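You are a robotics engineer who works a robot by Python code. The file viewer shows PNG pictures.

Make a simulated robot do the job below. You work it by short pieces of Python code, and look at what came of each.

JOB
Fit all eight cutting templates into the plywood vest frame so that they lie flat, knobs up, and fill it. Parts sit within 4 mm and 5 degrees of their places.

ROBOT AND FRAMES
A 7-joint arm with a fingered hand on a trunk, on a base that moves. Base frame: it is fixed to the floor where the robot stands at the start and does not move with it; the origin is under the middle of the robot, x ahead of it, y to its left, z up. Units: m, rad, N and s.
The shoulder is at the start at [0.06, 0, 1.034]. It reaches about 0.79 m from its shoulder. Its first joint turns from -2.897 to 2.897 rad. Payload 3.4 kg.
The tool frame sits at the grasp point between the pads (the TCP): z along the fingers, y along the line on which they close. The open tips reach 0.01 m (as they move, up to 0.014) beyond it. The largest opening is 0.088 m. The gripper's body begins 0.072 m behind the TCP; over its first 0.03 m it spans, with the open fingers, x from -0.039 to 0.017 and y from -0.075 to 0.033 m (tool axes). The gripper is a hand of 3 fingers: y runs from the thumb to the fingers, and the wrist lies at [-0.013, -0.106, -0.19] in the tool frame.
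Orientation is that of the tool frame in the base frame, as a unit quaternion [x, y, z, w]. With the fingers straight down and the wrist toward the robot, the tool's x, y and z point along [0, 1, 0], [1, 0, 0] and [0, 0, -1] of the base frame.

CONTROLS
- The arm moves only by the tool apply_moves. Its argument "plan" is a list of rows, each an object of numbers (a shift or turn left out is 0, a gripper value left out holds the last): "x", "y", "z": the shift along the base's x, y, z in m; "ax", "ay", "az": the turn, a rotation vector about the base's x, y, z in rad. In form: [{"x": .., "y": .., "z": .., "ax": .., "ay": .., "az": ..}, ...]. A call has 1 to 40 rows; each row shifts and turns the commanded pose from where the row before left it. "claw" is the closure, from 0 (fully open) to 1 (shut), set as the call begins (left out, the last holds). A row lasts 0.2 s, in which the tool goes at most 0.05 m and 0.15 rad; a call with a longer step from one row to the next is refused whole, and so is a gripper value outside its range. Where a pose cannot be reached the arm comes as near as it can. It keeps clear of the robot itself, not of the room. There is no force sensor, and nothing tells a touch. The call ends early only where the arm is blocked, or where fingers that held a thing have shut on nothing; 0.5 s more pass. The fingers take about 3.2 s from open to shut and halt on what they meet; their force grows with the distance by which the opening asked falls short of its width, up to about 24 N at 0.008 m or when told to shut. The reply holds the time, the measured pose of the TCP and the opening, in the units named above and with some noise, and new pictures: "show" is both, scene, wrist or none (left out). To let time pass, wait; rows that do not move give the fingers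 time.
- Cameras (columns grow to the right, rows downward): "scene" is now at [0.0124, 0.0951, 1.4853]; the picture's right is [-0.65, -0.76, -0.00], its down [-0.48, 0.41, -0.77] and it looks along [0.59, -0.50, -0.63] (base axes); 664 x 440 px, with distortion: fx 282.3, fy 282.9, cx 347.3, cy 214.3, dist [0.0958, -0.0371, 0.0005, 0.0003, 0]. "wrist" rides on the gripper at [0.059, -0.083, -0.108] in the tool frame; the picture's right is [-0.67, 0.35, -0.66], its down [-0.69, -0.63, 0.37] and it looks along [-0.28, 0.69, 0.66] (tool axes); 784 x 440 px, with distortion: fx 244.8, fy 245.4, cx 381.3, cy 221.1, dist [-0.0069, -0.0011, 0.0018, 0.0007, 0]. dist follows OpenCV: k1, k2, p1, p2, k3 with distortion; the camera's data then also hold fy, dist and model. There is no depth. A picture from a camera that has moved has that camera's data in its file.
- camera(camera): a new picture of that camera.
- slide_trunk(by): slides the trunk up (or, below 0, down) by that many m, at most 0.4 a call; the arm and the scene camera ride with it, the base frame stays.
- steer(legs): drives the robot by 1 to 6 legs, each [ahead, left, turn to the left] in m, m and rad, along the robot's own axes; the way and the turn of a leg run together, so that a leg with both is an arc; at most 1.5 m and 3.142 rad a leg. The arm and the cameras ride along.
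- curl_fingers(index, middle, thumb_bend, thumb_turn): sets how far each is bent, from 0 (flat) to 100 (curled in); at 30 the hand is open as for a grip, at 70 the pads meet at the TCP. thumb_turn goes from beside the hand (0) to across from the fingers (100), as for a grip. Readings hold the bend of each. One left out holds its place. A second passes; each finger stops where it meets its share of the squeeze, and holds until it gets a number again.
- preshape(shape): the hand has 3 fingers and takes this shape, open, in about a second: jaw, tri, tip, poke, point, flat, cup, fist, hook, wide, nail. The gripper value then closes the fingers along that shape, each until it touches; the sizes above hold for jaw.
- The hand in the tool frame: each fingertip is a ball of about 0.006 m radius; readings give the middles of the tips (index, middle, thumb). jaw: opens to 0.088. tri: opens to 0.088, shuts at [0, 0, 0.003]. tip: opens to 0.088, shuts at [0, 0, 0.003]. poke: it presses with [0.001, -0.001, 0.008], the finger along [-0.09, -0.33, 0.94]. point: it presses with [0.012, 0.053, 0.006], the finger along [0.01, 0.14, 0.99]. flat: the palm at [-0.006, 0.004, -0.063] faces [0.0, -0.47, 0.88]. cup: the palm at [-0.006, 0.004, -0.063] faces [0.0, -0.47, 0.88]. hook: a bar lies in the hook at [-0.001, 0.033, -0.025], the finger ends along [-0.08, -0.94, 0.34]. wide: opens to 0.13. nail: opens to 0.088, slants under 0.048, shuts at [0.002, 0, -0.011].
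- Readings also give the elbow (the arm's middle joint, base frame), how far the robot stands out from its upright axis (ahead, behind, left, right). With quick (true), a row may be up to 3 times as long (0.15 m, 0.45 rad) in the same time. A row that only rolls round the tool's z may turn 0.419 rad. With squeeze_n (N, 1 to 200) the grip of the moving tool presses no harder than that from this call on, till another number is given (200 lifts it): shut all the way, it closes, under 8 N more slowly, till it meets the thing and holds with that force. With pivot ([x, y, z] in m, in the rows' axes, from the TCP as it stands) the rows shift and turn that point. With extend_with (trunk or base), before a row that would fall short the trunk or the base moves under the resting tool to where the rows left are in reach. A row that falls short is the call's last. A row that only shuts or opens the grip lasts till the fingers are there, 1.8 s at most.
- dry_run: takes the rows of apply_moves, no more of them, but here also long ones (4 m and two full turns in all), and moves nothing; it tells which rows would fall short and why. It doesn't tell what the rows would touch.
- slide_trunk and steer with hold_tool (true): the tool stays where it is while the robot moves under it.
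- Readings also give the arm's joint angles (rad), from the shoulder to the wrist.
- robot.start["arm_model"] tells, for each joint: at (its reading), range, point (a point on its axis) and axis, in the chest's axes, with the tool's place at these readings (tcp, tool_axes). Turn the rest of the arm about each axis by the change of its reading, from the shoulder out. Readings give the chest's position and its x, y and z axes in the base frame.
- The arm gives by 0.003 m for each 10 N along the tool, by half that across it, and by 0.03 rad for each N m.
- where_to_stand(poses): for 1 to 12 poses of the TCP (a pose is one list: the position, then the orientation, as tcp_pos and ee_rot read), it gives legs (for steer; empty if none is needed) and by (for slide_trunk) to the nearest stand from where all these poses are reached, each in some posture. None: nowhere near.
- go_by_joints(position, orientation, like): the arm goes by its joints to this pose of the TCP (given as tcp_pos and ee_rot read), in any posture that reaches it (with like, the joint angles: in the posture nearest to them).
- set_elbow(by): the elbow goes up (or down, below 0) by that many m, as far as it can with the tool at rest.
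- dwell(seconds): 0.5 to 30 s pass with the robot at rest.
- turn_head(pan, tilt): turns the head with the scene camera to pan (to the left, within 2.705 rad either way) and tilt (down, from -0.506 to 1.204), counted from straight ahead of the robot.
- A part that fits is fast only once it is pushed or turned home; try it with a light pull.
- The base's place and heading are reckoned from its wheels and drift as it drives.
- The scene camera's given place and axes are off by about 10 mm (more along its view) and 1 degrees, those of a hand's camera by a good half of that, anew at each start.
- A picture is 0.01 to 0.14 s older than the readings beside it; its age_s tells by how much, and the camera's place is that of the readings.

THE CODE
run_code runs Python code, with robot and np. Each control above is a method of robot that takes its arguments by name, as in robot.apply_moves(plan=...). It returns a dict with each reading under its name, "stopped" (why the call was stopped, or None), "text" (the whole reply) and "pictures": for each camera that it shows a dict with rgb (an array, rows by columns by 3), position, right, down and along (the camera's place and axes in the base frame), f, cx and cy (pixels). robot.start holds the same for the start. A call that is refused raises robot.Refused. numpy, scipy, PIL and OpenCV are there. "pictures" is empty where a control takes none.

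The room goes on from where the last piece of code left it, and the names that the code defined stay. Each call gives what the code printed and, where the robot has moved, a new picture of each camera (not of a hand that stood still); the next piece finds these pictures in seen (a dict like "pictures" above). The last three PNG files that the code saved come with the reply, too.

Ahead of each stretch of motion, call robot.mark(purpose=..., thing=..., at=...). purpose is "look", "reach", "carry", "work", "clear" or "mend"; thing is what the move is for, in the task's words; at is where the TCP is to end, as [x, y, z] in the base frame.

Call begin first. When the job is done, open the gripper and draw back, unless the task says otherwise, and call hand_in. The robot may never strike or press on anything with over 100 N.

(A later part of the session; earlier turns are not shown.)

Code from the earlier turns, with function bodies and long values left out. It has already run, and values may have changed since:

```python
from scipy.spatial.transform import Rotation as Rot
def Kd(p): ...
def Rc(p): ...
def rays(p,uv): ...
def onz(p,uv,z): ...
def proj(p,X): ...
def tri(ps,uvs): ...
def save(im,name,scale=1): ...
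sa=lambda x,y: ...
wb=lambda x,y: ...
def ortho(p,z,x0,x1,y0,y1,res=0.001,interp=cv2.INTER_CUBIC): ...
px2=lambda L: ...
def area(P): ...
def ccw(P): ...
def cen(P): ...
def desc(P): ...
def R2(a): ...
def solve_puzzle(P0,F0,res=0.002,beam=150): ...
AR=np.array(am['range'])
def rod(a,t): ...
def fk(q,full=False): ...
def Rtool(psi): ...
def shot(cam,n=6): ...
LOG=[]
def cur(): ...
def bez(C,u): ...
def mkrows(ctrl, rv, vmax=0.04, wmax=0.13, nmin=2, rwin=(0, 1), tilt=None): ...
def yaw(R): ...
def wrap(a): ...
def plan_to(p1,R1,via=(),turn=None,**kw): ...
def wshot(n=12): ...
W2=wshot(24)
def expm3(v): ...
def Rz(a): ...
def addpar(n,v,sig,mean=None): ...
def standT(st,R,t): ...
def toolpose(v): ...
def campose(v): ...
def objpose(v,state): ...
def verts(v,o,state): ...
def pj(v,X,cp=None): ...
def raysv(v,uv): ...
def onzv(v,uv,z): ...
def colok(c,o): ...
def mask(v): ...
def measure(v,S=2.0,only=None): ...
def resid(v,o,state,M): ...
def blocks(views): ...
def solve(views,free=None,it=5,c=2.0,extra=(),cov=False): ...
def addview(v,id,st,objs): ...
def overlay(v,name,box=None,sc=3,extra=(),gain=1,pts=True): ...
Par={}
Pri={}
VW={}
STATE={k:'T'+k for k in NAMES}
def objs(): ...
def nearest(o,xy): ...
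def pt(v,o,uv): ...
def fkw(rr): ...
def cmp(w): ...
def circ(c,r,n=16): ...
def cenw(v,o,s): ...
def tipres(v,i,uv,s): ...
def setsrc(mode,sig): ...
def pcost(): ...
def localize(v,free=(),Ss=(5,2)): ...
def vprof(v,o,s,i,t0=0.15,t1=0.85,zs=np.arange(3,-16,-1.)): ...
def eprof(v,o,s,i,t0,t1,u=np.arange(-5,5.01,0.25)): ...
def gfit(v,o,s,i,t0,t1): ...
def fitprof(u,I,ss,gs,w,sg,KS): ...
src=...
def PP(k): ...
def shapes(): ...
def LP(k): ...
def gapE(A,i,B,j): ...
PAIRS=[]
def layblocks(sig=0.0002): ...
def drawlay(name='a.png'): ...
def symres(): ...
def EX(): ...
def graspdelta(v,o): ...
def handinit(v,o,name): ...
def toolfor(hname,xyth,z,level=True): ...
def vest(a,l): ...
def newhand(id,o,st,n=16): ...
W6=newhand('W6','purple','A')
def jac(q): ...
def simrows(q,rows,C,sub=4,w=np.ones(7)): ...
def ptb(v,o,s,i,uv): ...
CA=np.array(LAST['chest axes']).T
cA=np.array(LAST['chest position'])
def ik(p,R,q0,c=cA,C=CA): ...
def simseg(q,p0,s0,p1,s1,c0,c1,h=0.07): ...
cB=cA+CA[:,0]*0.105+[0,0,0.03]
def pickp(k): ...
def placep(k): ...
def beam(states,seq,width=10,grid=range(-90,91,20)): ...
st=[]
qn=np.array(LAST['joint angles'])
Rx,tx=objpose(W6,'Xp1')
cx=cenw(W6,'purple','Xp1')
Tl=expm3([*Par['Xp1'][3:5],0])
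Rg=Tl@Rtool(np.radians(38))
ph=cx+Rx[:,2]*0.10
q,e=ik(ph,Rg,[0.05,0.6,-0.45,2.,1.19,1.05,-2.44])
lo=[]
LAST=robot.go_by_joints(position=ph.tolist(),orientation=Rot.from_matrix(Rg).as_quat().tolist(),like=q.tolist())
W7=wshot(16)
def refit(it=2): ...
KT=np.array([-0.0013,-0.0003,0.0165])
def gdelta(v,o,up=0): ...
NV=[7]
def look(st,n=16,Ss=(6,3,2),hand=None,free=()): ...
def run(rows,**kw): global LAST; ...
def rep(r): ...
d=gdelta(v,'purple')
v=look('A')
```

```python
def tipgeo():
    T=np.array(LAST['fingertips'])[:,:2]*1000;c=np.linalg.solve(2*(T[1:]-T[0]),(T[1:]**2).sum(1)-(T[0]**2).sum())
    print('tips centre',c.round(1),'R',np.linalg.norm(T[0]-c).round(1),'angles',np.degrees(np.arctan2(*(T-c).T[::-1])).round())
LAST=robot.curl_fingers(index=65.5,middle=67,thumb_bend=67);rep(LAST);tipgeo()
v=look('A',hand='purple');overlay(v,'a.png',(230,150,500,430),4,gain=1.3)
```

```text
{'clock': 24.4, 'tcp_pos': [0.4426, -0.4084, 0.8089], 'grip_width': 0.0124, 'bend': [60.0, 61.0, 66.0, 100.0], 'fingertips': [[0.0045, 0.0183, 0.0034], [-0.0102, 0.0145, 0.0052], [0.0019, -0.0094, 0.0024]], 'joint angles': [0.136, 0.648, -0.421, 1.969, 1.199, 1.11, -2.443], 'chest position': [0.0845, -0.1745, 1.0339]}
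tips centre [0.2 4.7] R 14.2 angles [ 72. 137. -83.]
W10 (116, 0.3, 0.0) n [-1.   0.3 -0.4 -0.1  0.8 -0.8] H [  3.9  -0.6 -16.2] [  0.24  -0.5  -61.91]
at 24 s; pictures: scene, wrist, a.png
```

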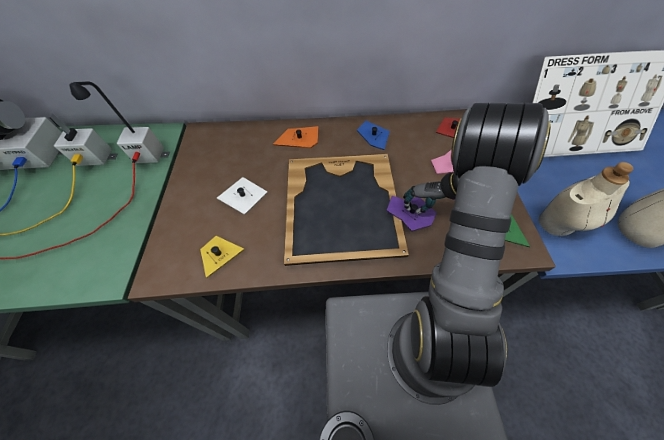

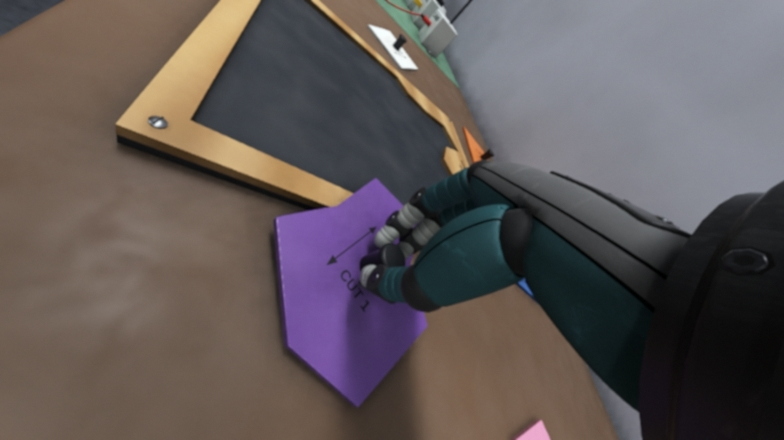

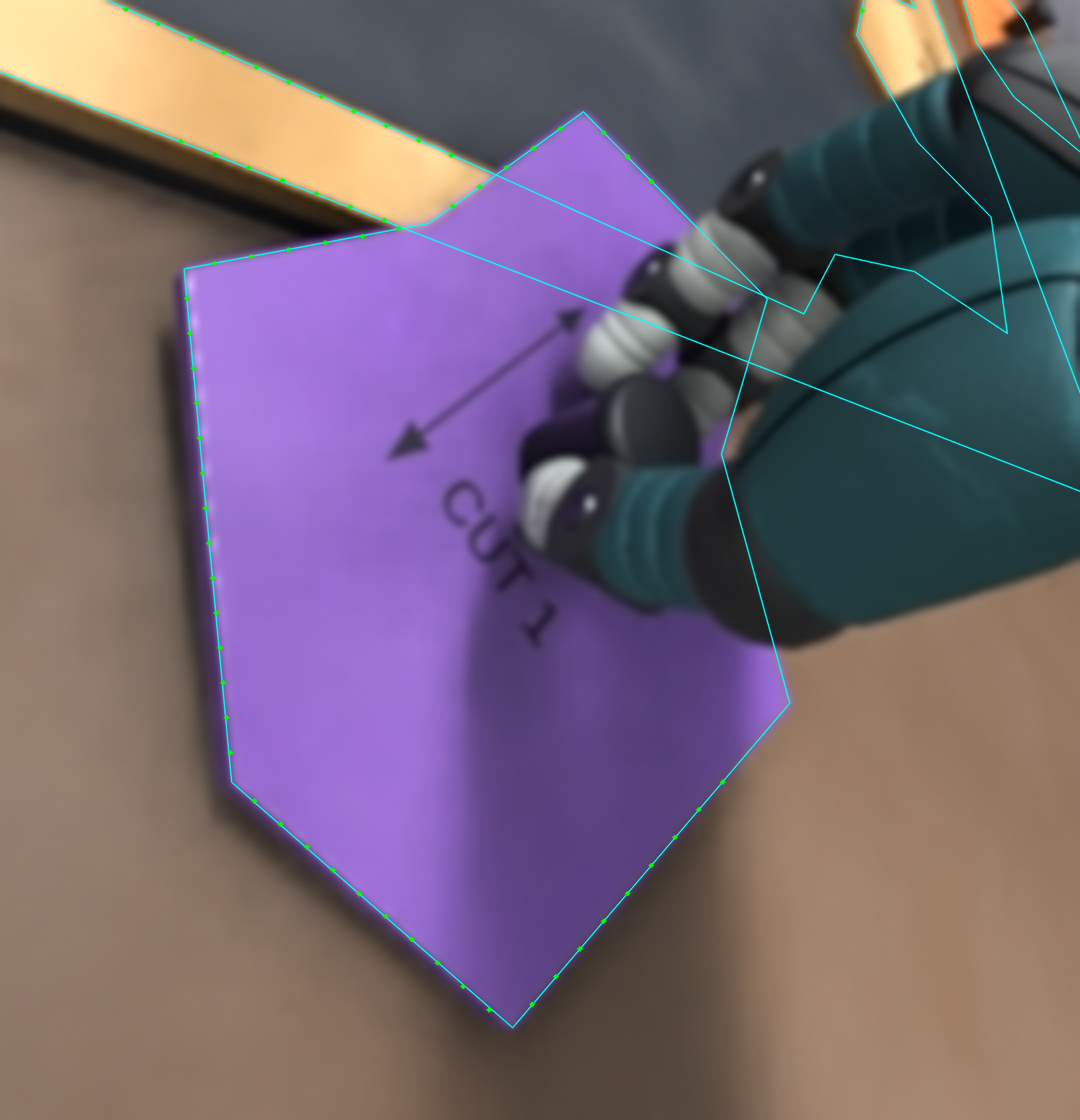

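```python
LAST=robot.dwell(seconds=0.8);rep(LAST);tipgeo()
v=look('A',hand='purple');save(v['rgb'][200:310,340:450]*1.5,'a.png',8)
```

```text
{'clock': 25.2, 'tcp_pos': [0.4422, -0.4084, 0.8083], 'grip_width': 0.0107, 'bend': [64.0, 65.0, 64.0, 100.0], 'fingertips': [[0.0053, 0.0133, 0.003], [-0.0085, 0.0117, 0.0031], [0.0004, -0.0114, 0.0026]], 'joint angles': [0.136, 0.648, -0.421, 1.969, 1.199, 1.11, -2.443], 'chest position': [0.0846, -0.1745, 1.0339]}
tips centre [-0.3  1.6] R 13.0 angles [ 64. 129. -87.]
W11 (118, 0.26, 0.0) n [-0.6 -0.1  0.1 -1.8 -0.4 -0.2] H [  1.3  -0.5 -15.7] [ -0.46  -0.98 -58.25]
at 25 s; pictures: scene, wrist, a.png
```

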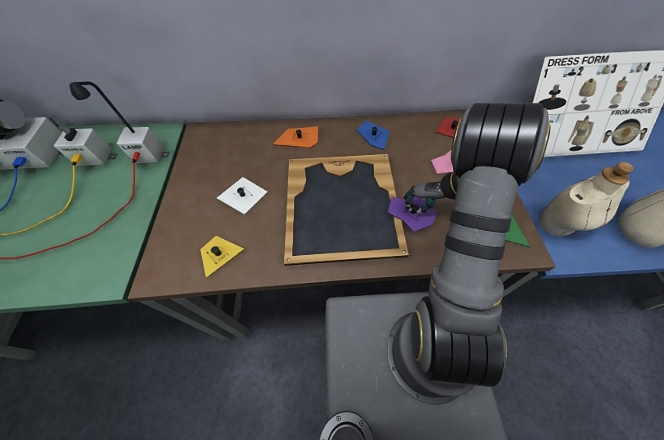

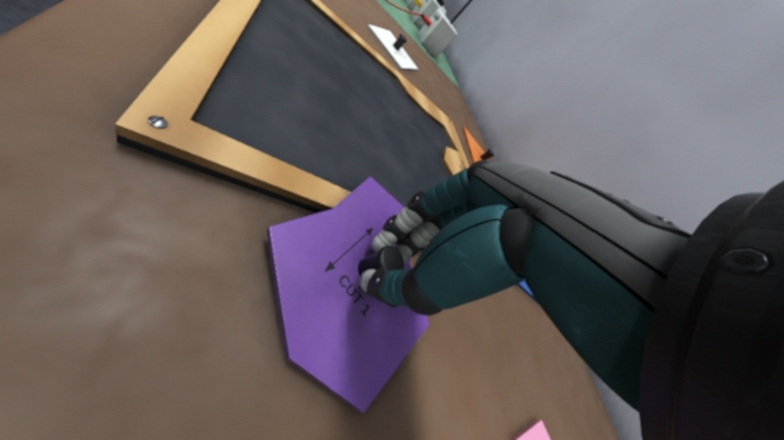

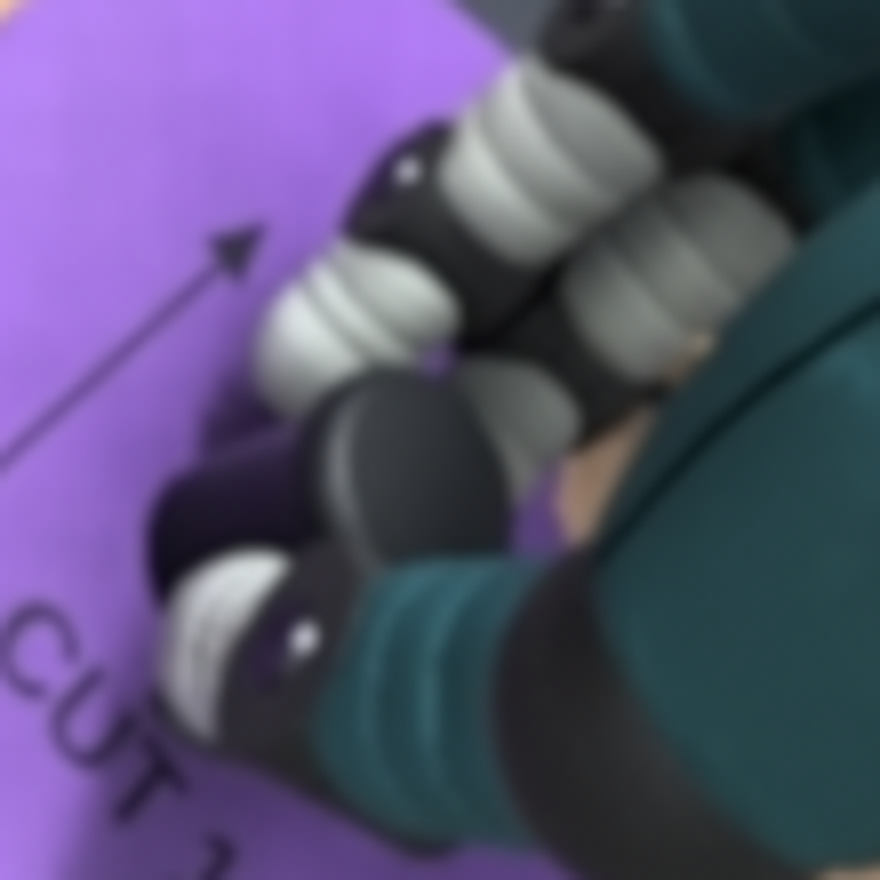

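```python
p0,R0=cur()
L=Par['Lpurple'].copy();L[:2]+=vest(-0.005,-0.001)
p1,R1=toolfor(STATE['purple'],L,Par['zf'][0]+0.022,level=False)
robot.mark(purpose='carry',thing='purple template',at=(p1-[0,0,0.024]).tolist())
run(plan_to(p0+[0.012,0.010,0.04],Rtool(yaw(R0)-0.05),via=[p0+[0,0,0.03]],vmax=0.015,nmin=4))
tipgeo();v=look('A',hand='purple')
```

```text
{'clock': 26.8, 'tcp_pos': [0.4538, -0.4003, 0.8491], 'grip_width': 0.0095, 'bend': [64.0, 65.0, 65.0, 100.0], 'fingertips': [[0.0044, 0.0121, 0.0032], [-0.0085, 0.0117, 0.0031], [0.0004, -0.0114, 0.0026]], 'joint angles': [0.01, 0.464, -0.459, 2.037, 1.107, 0.99, -2.258], 'chest position': [0.0845, -0.1743, 1.0339]}
tips centre [-1.7  1.1] R 12.6 angles [ 61. 123. -80.]
W12 (195, 0.47, 0.01) n [-0.2  0.3 -0.9  2.1 -0.2  0.7] H [  0.8  -0.8 -15.5] [ -2.03   0.39 -57.85]
at 27 s; pictures: scene, wrist
```

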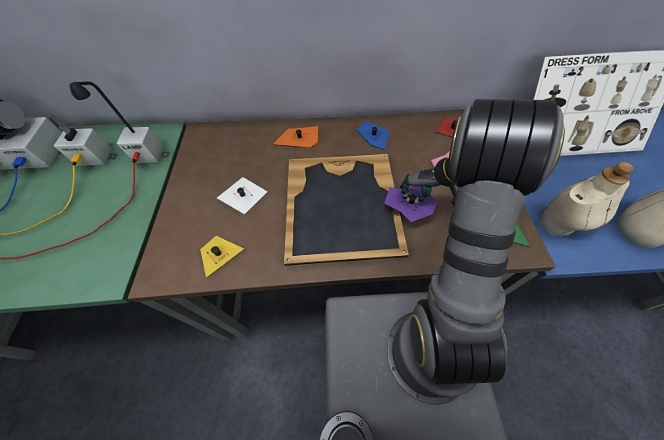

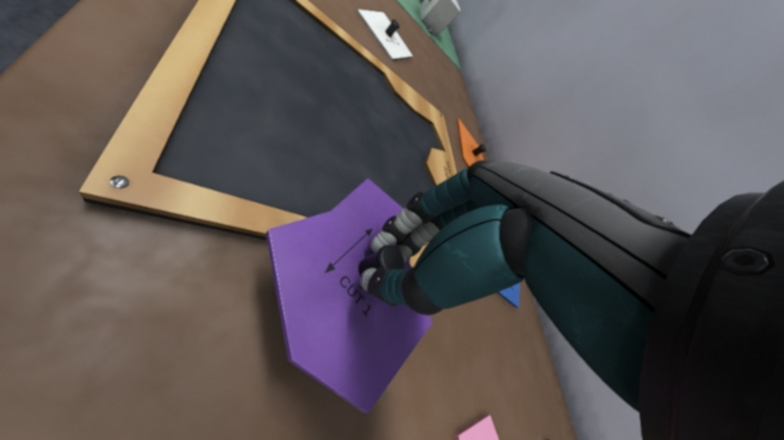

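```python
def check(rows):
    Q=simrows(LAST['joint angles'],rows,np.array(LAST['chest axes']).T);d=robot.dry_run(plan=rows)['text'].split('\n')[0]
    mx=abs(np.diff(Q,axis=0)).max();mg=np.minimum(Q-AR[:,0],AR[:,1]-Q).min(0)
    print(len(rows),'rows; max dq',mx.round(2),'margin',mg.round(2),'end',Q[-1].round(2),d);return d.startswith('every') and mx<0.42 and mg.min()>0.06
p1,R1=toolfor(STATE['purple'],L,Par['zf'][0]+0.018,level=True);p0=cur()[0]
rows=plan_to(p1,R1,via=[p1+[-0.03,-0.02,0.03]],vmax=0.035,wmax=0.12)
assert check(rows)
run(rows);tipgeo();v=look('A',hand='purple');refit()
def status(v,o):
    R,t=objpose(v,STATE[o]);L=Par['L'+o];th=np.arctan2(R[1,0]-R[0,1],R[0,0]+R[1,1]);X,_=verts(v,o,STATE[o])
    print(o,'off(along,left) mm',(R2(-Par['ax'][2])@(t[:2]-L[:2])*1000).round(2),'yaw',np.degrees(wrap(th-L[2])).round(2),'top-zf',((t[2]-Par['zf'][0])*1000).round(1),'corners',((X[:,2]-Par['zf'][0])*1000).round(1))
    W=lambda k:LP(k) if k=='Fi' else verts(v,k,STATE[k])[0][:,:2];s=''
    for a,i,b,j in PAIRS:
        if o in(a,b):
            k=b if a==o else a
            if k=='Fi' or STATE[k][0]=='Q':
                g=gapE(W(a),i,W(b),j)[0]*1000;g=g.mean()+(g-g.mean())/0.6;s+=f' {k}{j if k=="Fi" else ""}:{g[0]:.1f}/{g[1]:.1f}'
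    print('  gaps',s)
status(v,'purple');overlay(v,'a.png',(100,0,600,440),3)
```

```text
11 rows; max dq 0.32 margin [2.07 1.34 2.05 0.47 1.42 1.02 0.74] end [-0.8   0.72 -0.51  1.75  1.2   0.21 -0.85] every row is in reach
{'clock': 29.7, 'tcp_pos': [0.6672, -0.2227, 0.8253], 'grip_width': 0.0095, 'bend': [64.0, 65.0, 65.0, 100.0], 'fingertips': [[0.0044, 0.0121, 0.0032], [-0.0085, 0.0117, 0.0031], [0.0004, -0.0114, 0.0026]], 'joint angles': [-0.798, 0.723, -0.515, 1.747, 1.183, 0.208, -0.826], 'chest position': [0.0853, -0.172, 1.0347]}
tips centre [-1.7  1.1] R 12.6 angles [ 61. 123. -80.]
W13 (220, 0.77, 0.005) n [-0.3 -0.1 -1.1  0.3 -0.4 -0.8] H [  0.9  -1.1 -15.7] [ -2.45   0.49 -57.87]
BA (2870, 0.38, 0.003) cam [-0.0014  0.0022  0.0036 -0.0015 -0.008   0.0029] zp,zf,zq [0.785] [0.7921] [0.7926] gap [1.6409 0.7084] b [-0.0417  0.013 ]
purple off(along,left) mm [-4.41 -0.05] yaw -0.05 top-zf 17.2 corners [16.6 16.7 16.6 17.3 17.9 17.9 17.4 17.2]
  gaps  Fi3:0.6/0.3 Fi2:1.9/1.8 Fi6:4.6/4.7 Fi5:2.3/2.2 Fi4:4.9/4.7
at 30 s; pictures: scene, wrist, a.png
```

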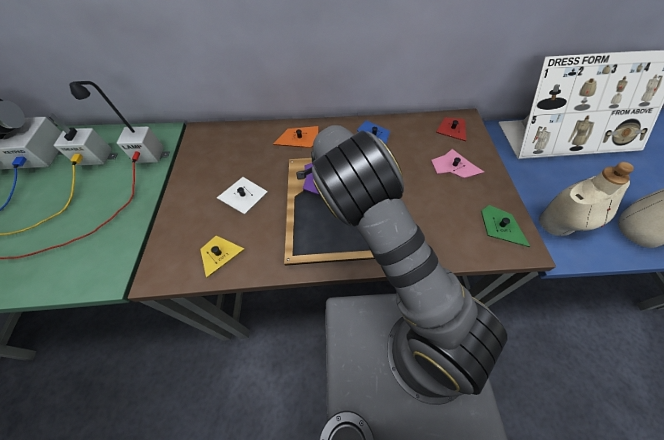

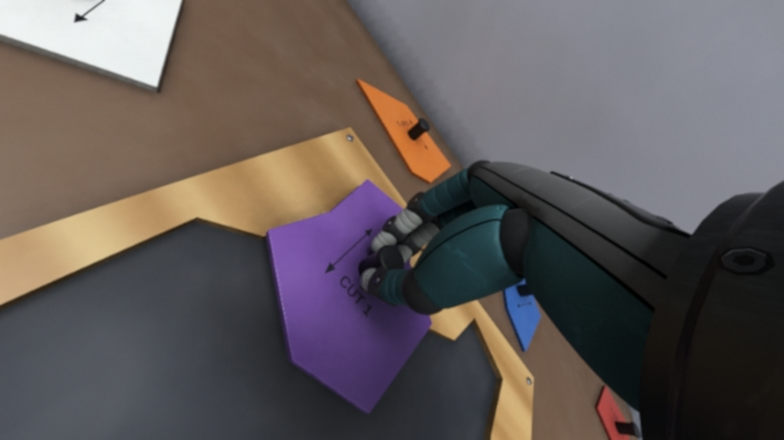

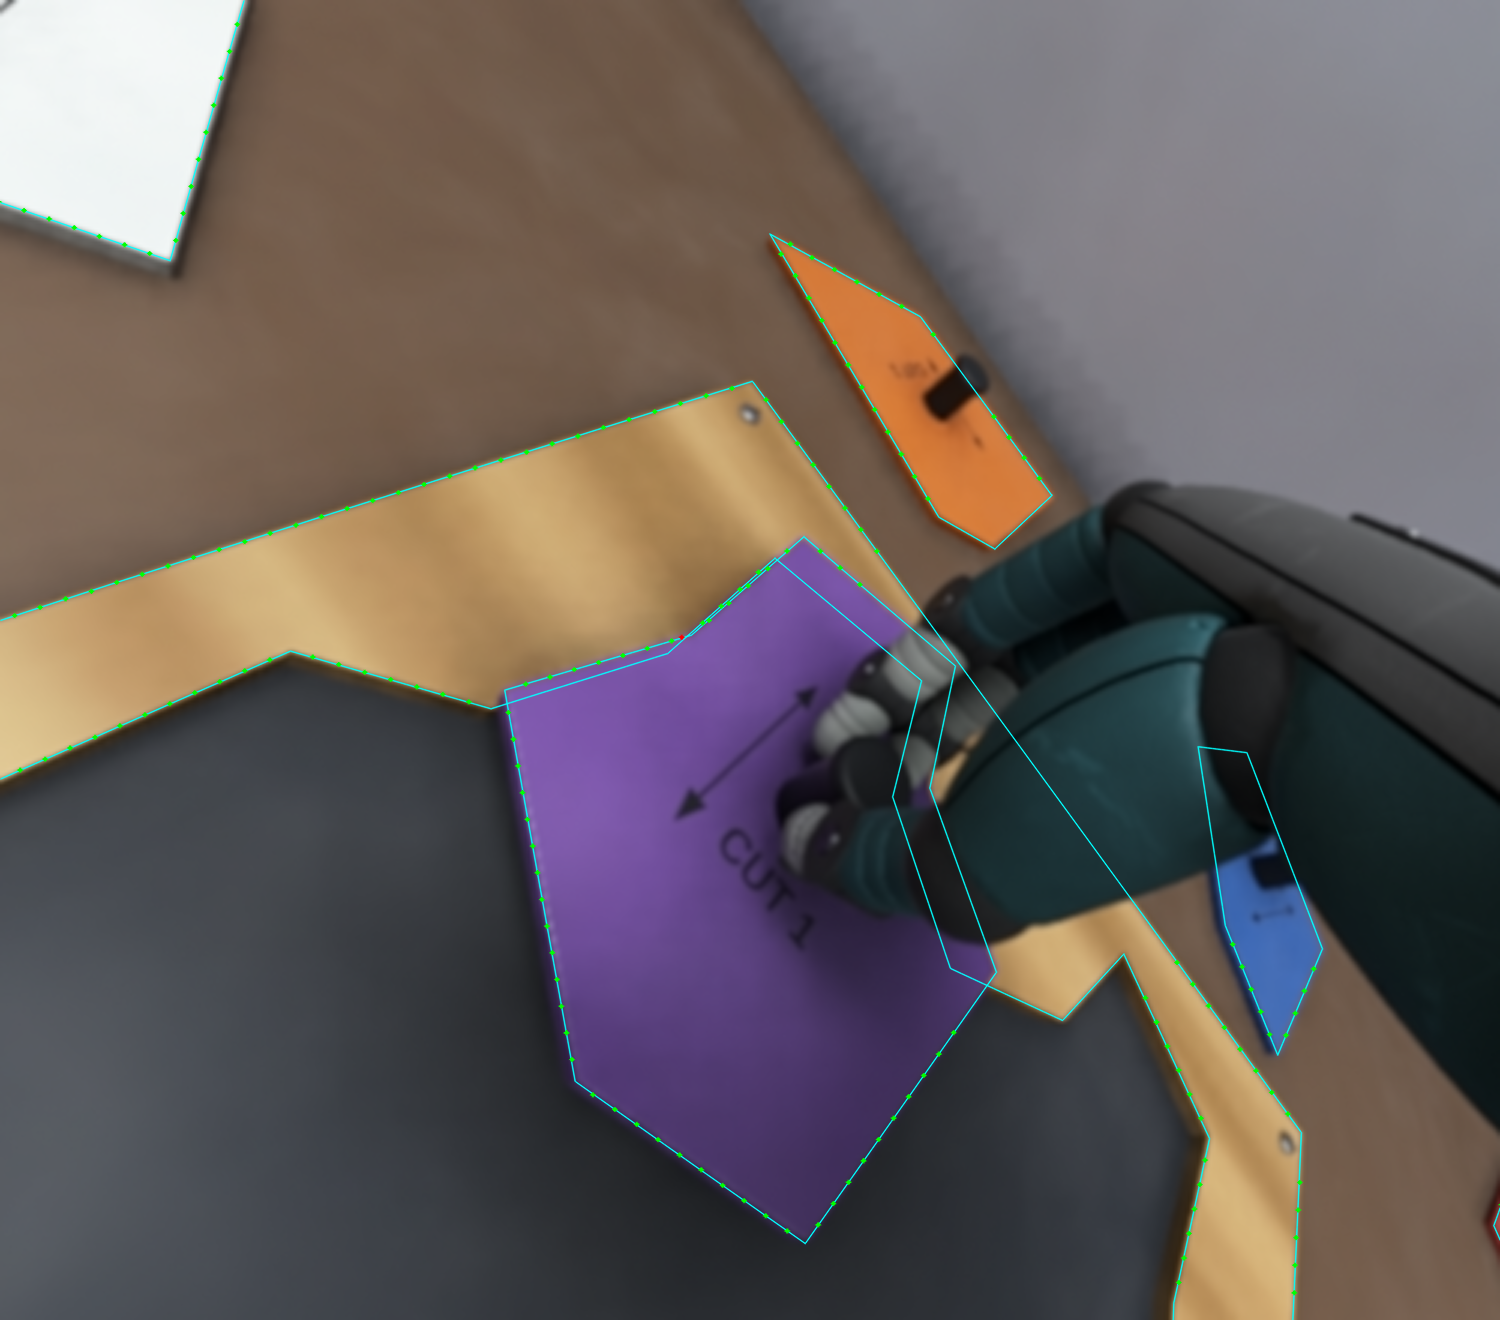

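```python
src=src.replace("        X,R=verts(v,o,state);out=[]\n","""        X,R=verts(v,o,state);out=[];m=m0.copy()
        for o2,s2 in v['objs']:
            if o2!=o and s2[0] in 'HX':
                X2=verts(v,o2,s2)[0];u2=pj(v,X2)
                if u2.min()>-500 and X2[:,2].max()>X[:,2].mean()-0.003 and not (o[0]!='F' and X2[:,2].mean()<X[:,2].mean()+0.001):
                    for uu in (u2,pj(v,X2-[0,0,0.004])):
                        uu=np.round(uu).astype(np.int32);cv2.fillPoly(m,[uu],1)
""").replace("m=mask(v);im=v['rgb']","m=m0=mask(v);im=v['rgb']")
open('ba.py','w').write(src);exec(src)
for w in VW.values(): measure(w,2)
refit()
zs=np.arange(1,-8.1,-0.5);print(zs)
Mm=v['M'][('white','Twhite')]
for i in np.unique(Mm[:,0]).astype(int):
    m=Mm[Mm[:,0]==i];print(i,m[:,8].mean()/4);print(vprof(v,'white','Twhite',i,m[:,1].min(),m[:,1].max(),zs))
print(vprof(W6,'Fi','F',0,0.8,0.95,zs))
status(v,'purple')
def shift(v,o,off,zrel,dyaw=0,level=True):
    # tool shift and turn that bring the held piece to its place + off, top at zf+zrel
    L=Par['L'+o].copy();L[:2]+=vest(*off);L[2]+=dyaw;R,t=toolpose(v);s=Par[STATE[o]]
    if level: p1,R1=toolfor(STATE[o],L,Par['zf'][0]+zrel)
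    else:
        Ro,to=objpose(v,STATE[o]);Q=Rz(wrap(L[2]-np.arctan2(Ro[1,0]-Ro[0,1],Ro[0,0]+Ro[1,1])));R1=Q@R;p1=np.r_[L[:2],Par['zf'][0]+zrel]+Q@(t-to)
    return p1-t,Rot.from_matrix(R1@R.T).as_rotvec()
d,w=shift(v,'purple',(-0.007,-0.0013),-0.001);print(d,w)
run(mkrows([[0,0,0],[d[0],d[1],d[2]*0.15],[d[0],d[1],d[2]*0.3],d],w,vmax=0.008,nmin=4,rwin=(0,0.5)))
v=look('A',hand='purple');status(v,'purple');overlay(v,'a.png',(200,140,500,440),3.5,gain=1.3,pts=False)
```

```text
BA (2852, 0.37, 0.002) cam [-0.0014  0.0022  0.0037 -0.0015 -0.008   0.0029] zp,zf,zq [0.785] [0.7921] [0.7926] gap [1.649 0.724] b [-0.0427  0.0166]
[ 1.   0.5  0.  -0.5 -1.  -1.5 -2.  -2.5 -3.  -3.5 -4.  -4.5 -5.  -5.5 -6.  -6.5 -7.  -7.5 -8. ]
0 1.4055515003345804
[[237 221 190 151 120 105 101  99  97  93  89  86  86  88  91  94  97 100 103]
 [242 225 192 152 119 103  99  96  93  89  83  78  75  75  77  78  80  83  85]
 [241 223 190 149 116 100  95  92  89  84  77  71  67  66  66  67  69  71  73]]
1 0.29124372829249906
[[203 195 187 178 169 160 150 141 132 123 114 106  98  91  84  78  73  69  66]
 [205 197 188 179 170 160 150 140 130 121 111 103  94  87  80  73  68  63  59]
 [203 195 186 177 168 158 148 138 128 118 109 100  91  83  76  70  64  59  55]]
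[[101  93  85  76  66  56  47  40  34  31  29  27  27  27  28  28  28  28  28]
 [ 80  74  67  60  51  43  36  30  26  23  22  22  23  24  25  26  27  28  28]
 [ 56  52  47  40  34  28  22  18  15  14  15  16  18  20  22  24  26  28  29]]
purple off(along,left) mm [-4.37 -0.09] yaw -0.04 top-zf 17.2 corners [16.6 16.7 16.6 17.3 17.9 17.9 17.4 17.2]
  gaps  Fi3:0.6/0.5 Fi2:2.0/1.8 Fi6:4.6/4.7 Fi5:2.3/2.2 Fi4:4.8/4.6
[-0.003  -0.0002 -0.0182] [ 0.0105 -0.0062  0.0007]
{'clock': 30.9, 'tcp_pos': [0.665, -0.2226, 0.8075], 'grip_width': 0.0095, 'bend': [64.0, 65.0, 65.0, 100.0], 'fingertips': [[0.0044, 0.0121, 0.0032], [-0.0085, 0.0117, 0.0031], [0.0004, -0.0114, 0.0026]], 'joint angles': [-0.651, 0.721, -0.337, 1.759, 1.281, 0.117, -0.993], 'chest position': [0.0853, -0.1721, 1.0347]}
W14 (216, 0.36, 0.0) n [ 0.5 -1.6  0.2  1.  -0.2 -0.2] H [  1.1  -1.  -15.9] [ -2.65   0.5  -57.89]
purple off(along,left) mm [-5.81 -2.19] yaw -0.08 top-zf -0.3 corners [-0.4 -0.5 -0.6 -0.4 -0.2 -0.1 -0.2 -0.2]
  gaps  Fi3:2.6/2.4 Fi2:4.3/4.2 Fi6:4.9/5.0 Fi5:0.8/0.7 Fi4:6.9/6.7
at 31 s; pictures: scene, wrist, a.png
```

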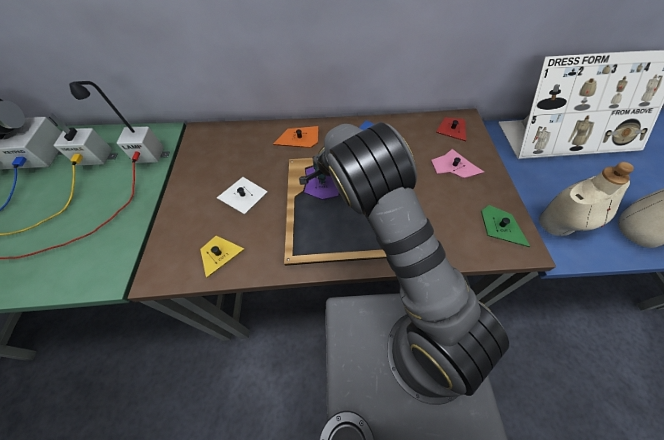

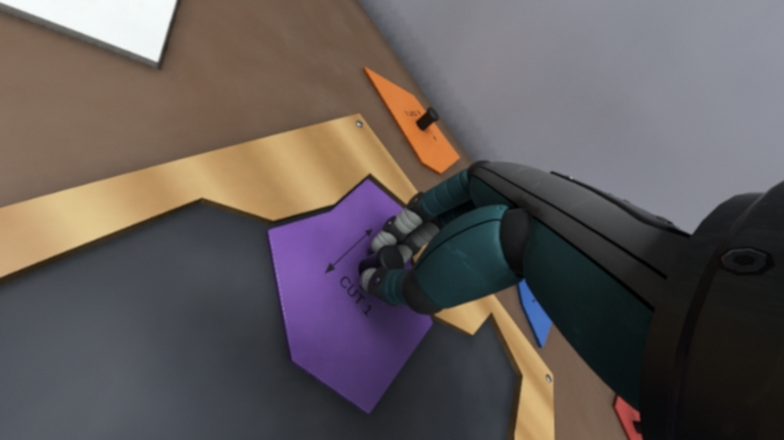

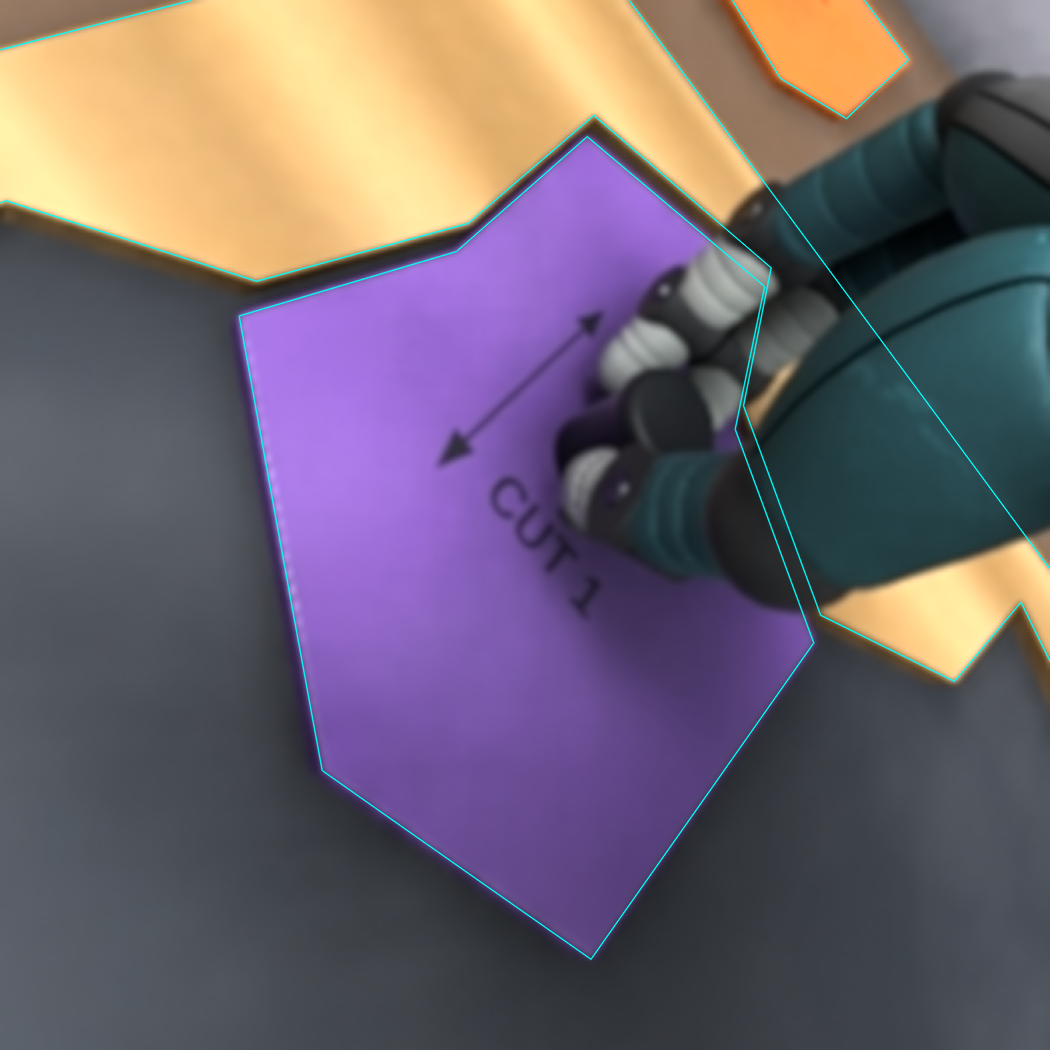

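```python
d,w=shift(v,'purple',(0.0006,0.0002),-0.0018,level=False);print(d,w)
run(mkrows([[0,0,0],d],w,vmax=0.004,nmin=3))
v=look('A',hand='purple');status(v,'purple');overlay(v,'a.png',(200,140,500,440),3.5,gain=1.3,pts=False)
```

```text
[ 0.0068 -0.0004 -0.0015] [-0.      0.      0.0013]
{'clock': 32.1, 'tcp_pos': [0.6722, -0.2247, 0.8067], 'grip_width': 0.0095, 'bend': [64.0, 65.0, 65.0, 100.0], 'fingertips': [[0.0044, 0.0121, 0.0032], [-0.0085, 0.0117, 0.0031], [0.0004, -0.0114, 0.0026]], 'joint angles': [-0.679, 0.749, -0.375, 1.724, 1.26, 0.143, -0.946], 'chest position': [0.0851, -0.1721, 1.0347]}
W15 (214, 0.39, 0.005) n [-0.1  0.1 -0.1  1.4  1.9  0.1] H [  1.   -1.2 -15.6] [ -2.56   0.37 -57.73]
purple off(along,left) mm [-0.29  0.39] yaw 0.12 top-zf -1.1 corners [-1.  -1.2 -1.3 -1.3 -1.2 -1.  -1.  -0.9]
  gaps  Fi3:0.3/0.3 Fi2:0.5/0.5 Fi6:1.0/1.3 Fi5:1.3/1.4 Fi4:0.7/0.7
at 32 s; pictures: scene, wrist, a.png
```

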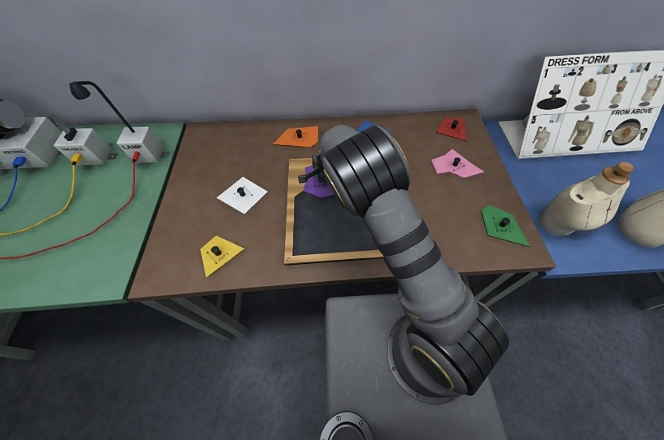

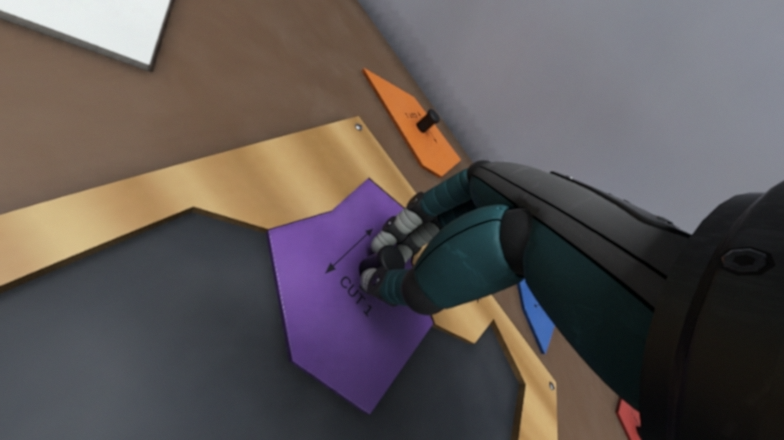

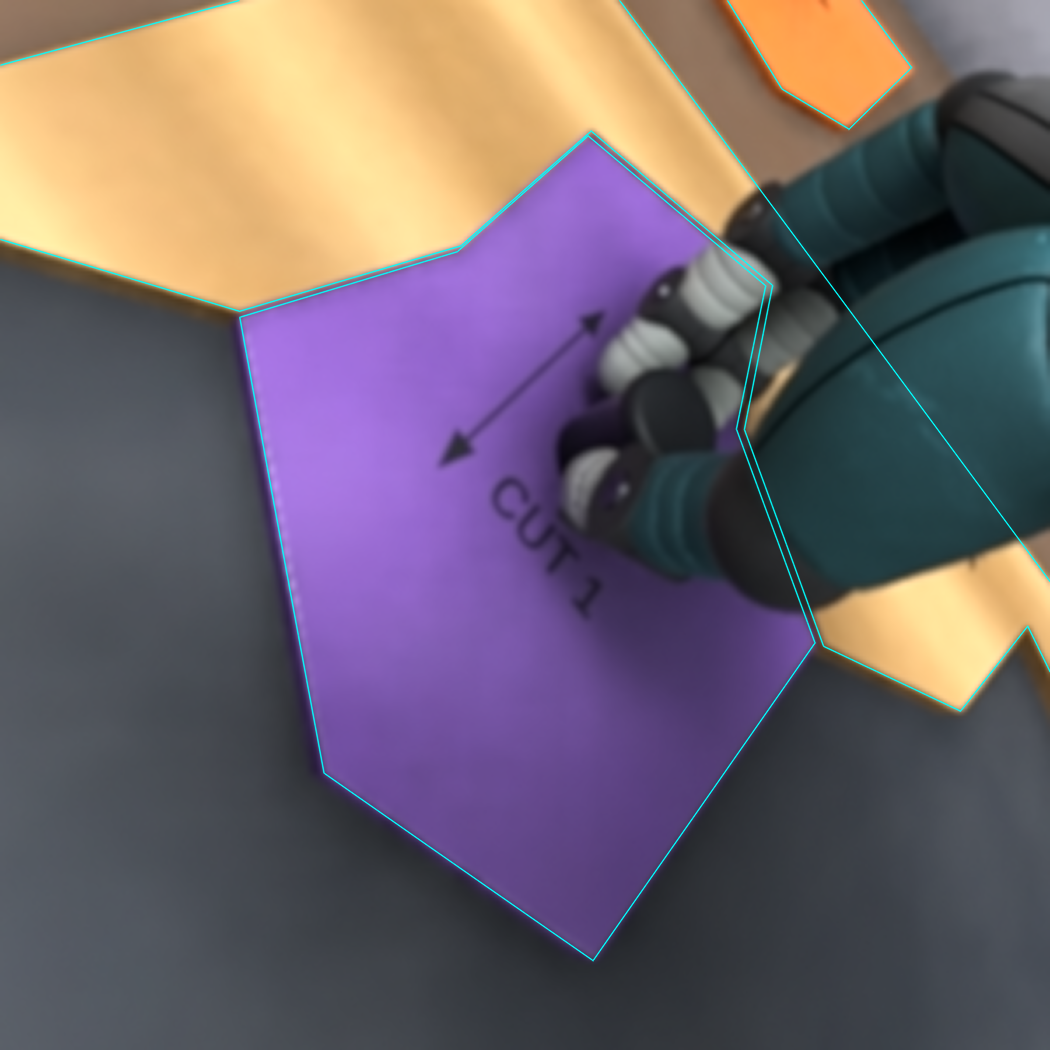

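```python
def release(o,st,claw=0.6):
    vv=VW['W%d'%NV[0]];R,t=objpose(vv,STATE[o])
    robot.mark(purpose='clear',thing=o+' template',at=(cur()[0]+[0,0,0.04]).tolist())
    run([dict(x=0)],claw=claw)
    n='Q'+o+str(NV[0]);addpar(n,[t[0],t[1],np.arctan2(R[1,0],R[0,0])],np.r_[.01,.01,.1]);STATE[o]=n
    v=look(st,free=[n]+(['zq'] if o=='purple' else []));refit();status(v,o);return v
Par['zq'][:]=Par['zf']-0.002;Pri['zq']=(Par['zq'].copy(),np.array([0.01]))
v=release('purple','A')
def replan(seq,width=12,c=None,grid=range(-90,91,15)):
    p,R=cur();res=beam([(0,np.array(LAST['joint angles']),p,yaw(R),np.array(LAST['chest position']),[])],seq,width=width,grid=grid)
    for x in res[:1]:
        print(x[0]);[print('  ',*h) for h in x[5]]
    return res
res=replan([('pink',cA,cA),('red',cB,cB),('orange',cB,cB),('blue',cB,cA),('green',cA,cA),('yellow',cA,cA),('white',cA,cA)])
res=replan([('green',cA,cA),('pink',cA,cA),('red',cB,cB),('orange',cB,cB),('blue',cB,cA),('yellow',cA,cA),('white',cA,cA)])
```

```text
{'clock': 33.2, 'tcp_pos': [0.6721, -0.2234, 0.8052], 'grip_width': 0.028, 'bend': [56.0, 56.0, 58.0, 100.0], 'fingertips': [[0.0053, 0.0215, 0.0035], [-0.0087, 0.0209, 0.0035], [0.0002, -0.0211, 0.0021]], 'joint angles': [-0.677, 0.752, -0.372, 1.723, 1.262, 0.141, -0.949], 'chest position': [0.0853, -0.1721, 1.0347]}
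W16 (228, 0.41, 0.004) n [ 0.2 -0.8  0.3  1.1  1.2 -0. ]
BA (3510, 0.35, 0.003) cam [-0.0013  0.0022  0.0039 -0.0012 -0.0086  0.0026] zp,zf,zq [0.7847] [0.7919] [0.7908] gap [1.7642 0.7139] b [-0.0417  0.0204]
purple off(along,left) mm [-0.35  0.38] yaw 0.2 top-zf -1.1 corners [-1.1 -1.1 -1.1 -1.1 -1.1 -1.1 -1.1 -1.1]
  gaps  Fi3:0.3/0.3 Fi2:0.5/0.6 Fi6:0.9/1.3 Fi5:1.3/1.6 Fi4:0.8/0.9
56.56639585450695
   pink 12 -103 [ 0.38  1.23 -0.47  0.83  1.19  1.15 -1.7 ] [-1.06  1.5  -1.38  1.27  0.82  1.2   1.34] [0.18 0.38 0.06] [0.2  0.56 0.01]
   red -48 145 [ 0.14  1.38 -0.76  0.79  1.13  0.59 -0.49] [-0.55  0.67  0.11  1.93  0.45  1.06 -2.64] [0.12 0.34 0.03] [0.21 0.36 0.06]
   orange 15 114 [-0.51  1.33 -0.41  0.73  0.94  0.61 -0.81] [-0.07  0.67 -0.13  1.92  0.5   1.15 -2.83] [0.16 0.28 0.04] [0.19 0.17 0.08]
   blue 6 -135 [-0.08  1.09 -0.3   1.16  1.17  0.63 -1.44] [-1.59  1.46 -1.42  2.04  0.89  1.37  1.62] [0.1  0.25 0.09] [0.17 0.53 0.02]
   green -128 -122 [-0.5   1.27 -1.29  1.96  0.97  0.64  0.69] [-1.31  1.53 -1.4   1.11  0.85  1.66  1.91] [0.11 0.37 0.04] [0.1  0.35 0.  ]
   yellow -55 -96 [-1.74  1.55 -1.38  0.93  0.79  1.32  1.48] [-1.94  1.41 -1.39  2.09  0.87  1.11  1.35] [0.07 0.33 0.  ] [0.09 0.47 0.02]
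   white -12 127 [-1.3   1.37 -1.07  0.99  0.91  0.65  0.32] [-0.42  0.97 -0.35  1.28  0.65  1.54 -2.74] [0.09 0.51 0.04] [0.22 0.26 0.07]
58.02016429679773
   green 22 28 [ 0.58  0.89 -0.56  1.56  1.12  1.3  -2.43] [-0.45  0.55 -0.07  1.99  1.52  0.34 -1.94] [0.14 0.42 0.14] [0.14 0.32 0.17]
   pink -3 -118 [ 0.31  1.1  -0.46  1.09  1.24  0.92 -1.61] [-0.94  1.54 -1.4   1.05  0.8   1.43  1.6 ] [0.17 0.54 0.09] [0.2  0.52 0.  ]
   red -48 145 [ 0.14  1.38 -0.75  0.79  1.12  0.58 -0.49] [-0.53  0.67  0.13  1.93  0.44  1.05 -2.63] [0.12 0.34 0.02] [0.21 0.37 0.06]
   orange 15 114 [-0.51  1.33 -0.4   0.73  0.92  0.61 -0.8 ] [-0.05  0.67 -0.11  1.92  0.49  1.14 -2.83] [0.16 0.28 0.04] [0.19 0.18 0.08]
   blue 6 -135 [-0.07  1.09 -0.29  1.16  1.16  0.63 -1.43] [-1.59  1.46 -1.42  2.04  0.88  1.37  1.62] [0.1  0.25 0.09] [0.17 0.53 0.02]
   yellow -40 -81 [-1.86  1.5  -1.35  1.18  0.81  1.08  1.18] [-2.02  1.35 -1.38  2.21  0.9   0.91  1.12] [0.08 0.53 0.01] [0.1  0.35 0.03]
   white -12 127 [-1.3   1.37 -1.07  0.99  0.92  0.66  0.32] [-0.43  0.97 -0.36  1.28  0.65  1.54 -2.74] [0.09 0.4  0.04] [0.22 0.26 0.07]
at 33 s; pictures: scene, wrist
```

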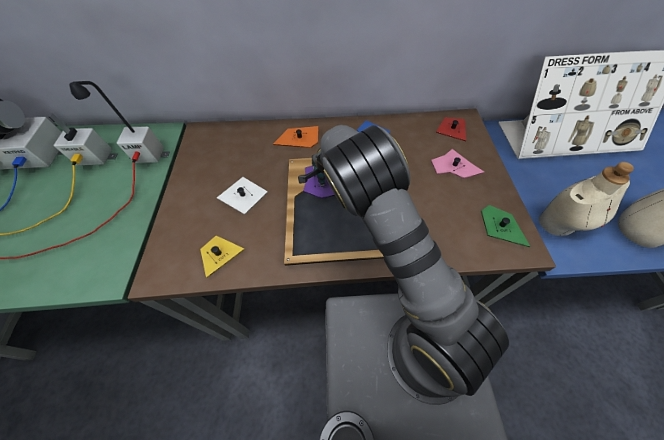

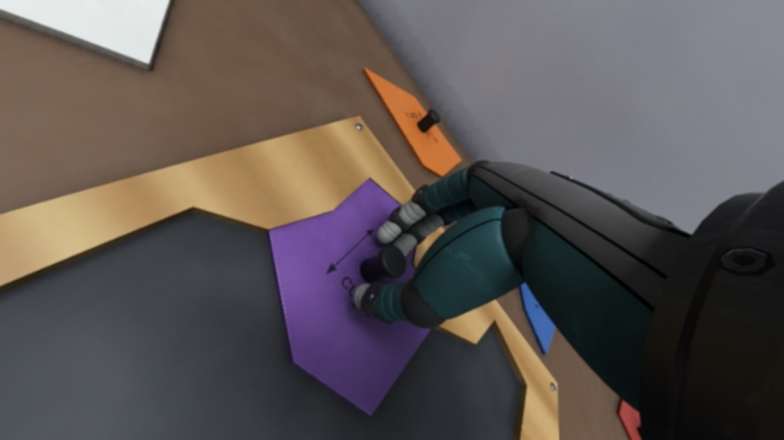

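```python
src=src.replace("TH=dict(Fi=0.006,Fo=0.011);THP=0.004","TH=dict(Fi=0.006,Fo=0.012);THP=0.005");exec(src)
KT=np.array([-0.001,0.0012,0.016])
def reach(o,psi,st,turn=None,claw=0.64):
    Rg=Rtool(np.radians(psi));pg=cenw(W2,o,STATE[o])-Rg@KT;p1=pg+[0,0,0.028];p0=cur()[0]
    rows=plan_to(p1,Rg,via=[p0+[0,0,0.05],p0+[0,0,0.09],p1+[0,0,0.04]],turn=turn,vmax=0.042,wmax=0.14,rwin=(0.05,0.97))
    assert check(rows)
    robot.mark(purpose='reach',thing=o+' template',at=pg.tolist());run(rows,claw=claw)
    v=look(st);refit();d=gdelta(v,o);print('delta',d);return v
def descend(v,o,st):
    d=gdelta(v,o);assert np.linalg.norm(d[:2])<0.008 and -0.036<d[2]<-0.02 and LAST['grip_width']>0.027
    R=toolpose(v)[0];w=Rot.from_matrix(Rtool(yaw(R))@R.T).as_rotvec()
    run(mkrows([[0,0,0],[d[0],d[1],d[2]*0.3],d],w,vmax=0.018,nmin=3))
    v=look(st);e=toolpose(v)[0].T@gdelta(v,o);print('left',e*1000);return v,e
def grip(o,st):
    global LAST
    LAST=robot.curl_fingers(index=65.5,middle=67,thumb_bend=67);tipgeo()
    LAST=robot.dwell(seconds=0.6);rep(LAST);tipgeo();return look(st,hand=o,Ss=(9,6,3,2))
v=reach('pink',10,'A')
v,e=descend(v,'pink','A')
if abs(e).max()<0.002: v=grip('pink','A')
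overlay(v,'a.png',(150,100,550,440),3,gain=1.1)
```

```text
14 rows; max dq 0.19 margin [2.09 0.9  2.05 0.77 1.6  0.87 1.33] end [ 0.36  1.16 -0.48  0.9   1.19  1.14 -1.67] every row is in reach
{'clock': 36.5, 'tcp_pos': [0.5308, -0.6301, 0.828], 'grip_width': 0.0318, 'bend': [56.0, 55.0, 56.0, 100.0], 'fingertips': [[0.0046, 0.022, 0.0034], [-0.0093, 0.0221, 0.0023], [-0.0004, -0.0221, 0.0033]], 'joint angles': [0.37, 1.161, -0.464, 0.894, 1.176, 1.138, -1.669], 'chest position': [0.0856, -0.1749, 1.0337]}
W17 (76, 0.68, 0.145) n [-1.1  0.3  0.2  3.1  0.9 -2. ]
BA (3586, 0.35, 0.005) cam [-0.0013  0.0023  0.0038 -0.0012 -0.009   0.0024] zp,zf,zq [0.7847] [0.7919] [0.7907] gap [1.6969 0.7125] b [-0.0399  0.0195]
delta [-0.      0.0006 -0.0277]
{'clock': 37.6, 'tcp_pos': [0.5291, -0.6283, 0.8008], 'grip_width': 0.0318, 'bend': [56.0, 55.0, 56.0, 100.0], 'fingertips': [[0.0046, 0.022, 0.0034], [-0.0093, 0.0221, 0.0023], [-0.0004, -0.0221, 0.0033]], 'joint angles': [0.36, 1.218, -0.483, 0.885, 1.218, 1.114, -1.698], 'chest position': [0.0849, -0.1734, 1.0332]}
W18 (71, 0.37, 0.113) n [ 0.5 -0.3  0.5  0.4  0.5 -0.7]
left [-0.5574  0.2802  0.3225]
tips centre [-2.3  3.4] R 13.9 angles [ 57. 124. -76.]
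{'clock': 39.7, 'tcp_pos': [0.5292, -0.6282, 0.8009], 'grip_width': 0.0093, 'bend': [63.0, 63.0, 67.0, 100.0], 'fingertips': [[0.0054, 0.0139, 0.0041], [-0.0094, 0.0128, 0.004], [0.0011, -0.0101, 0.0039]], 'joint angles': [0.36, 1.218, -0.483, 0.885, 1.218, 1.112, -1.698], 'chest position': [0.0849, -0.1734, 1.0332]}
tips centre [-1.2  2.7] R 13.0 angles [ 59. 129. -80.]
W19 (71, 0.52, 0.099) n [ 0.8 -0.1  0.1  1.2  0.3 -1.2] H [  2.   -2.3 -16.3] [ 0.41 -0.15 -9.81]
at 40 s; pictures: scene, wrist, a.png
```

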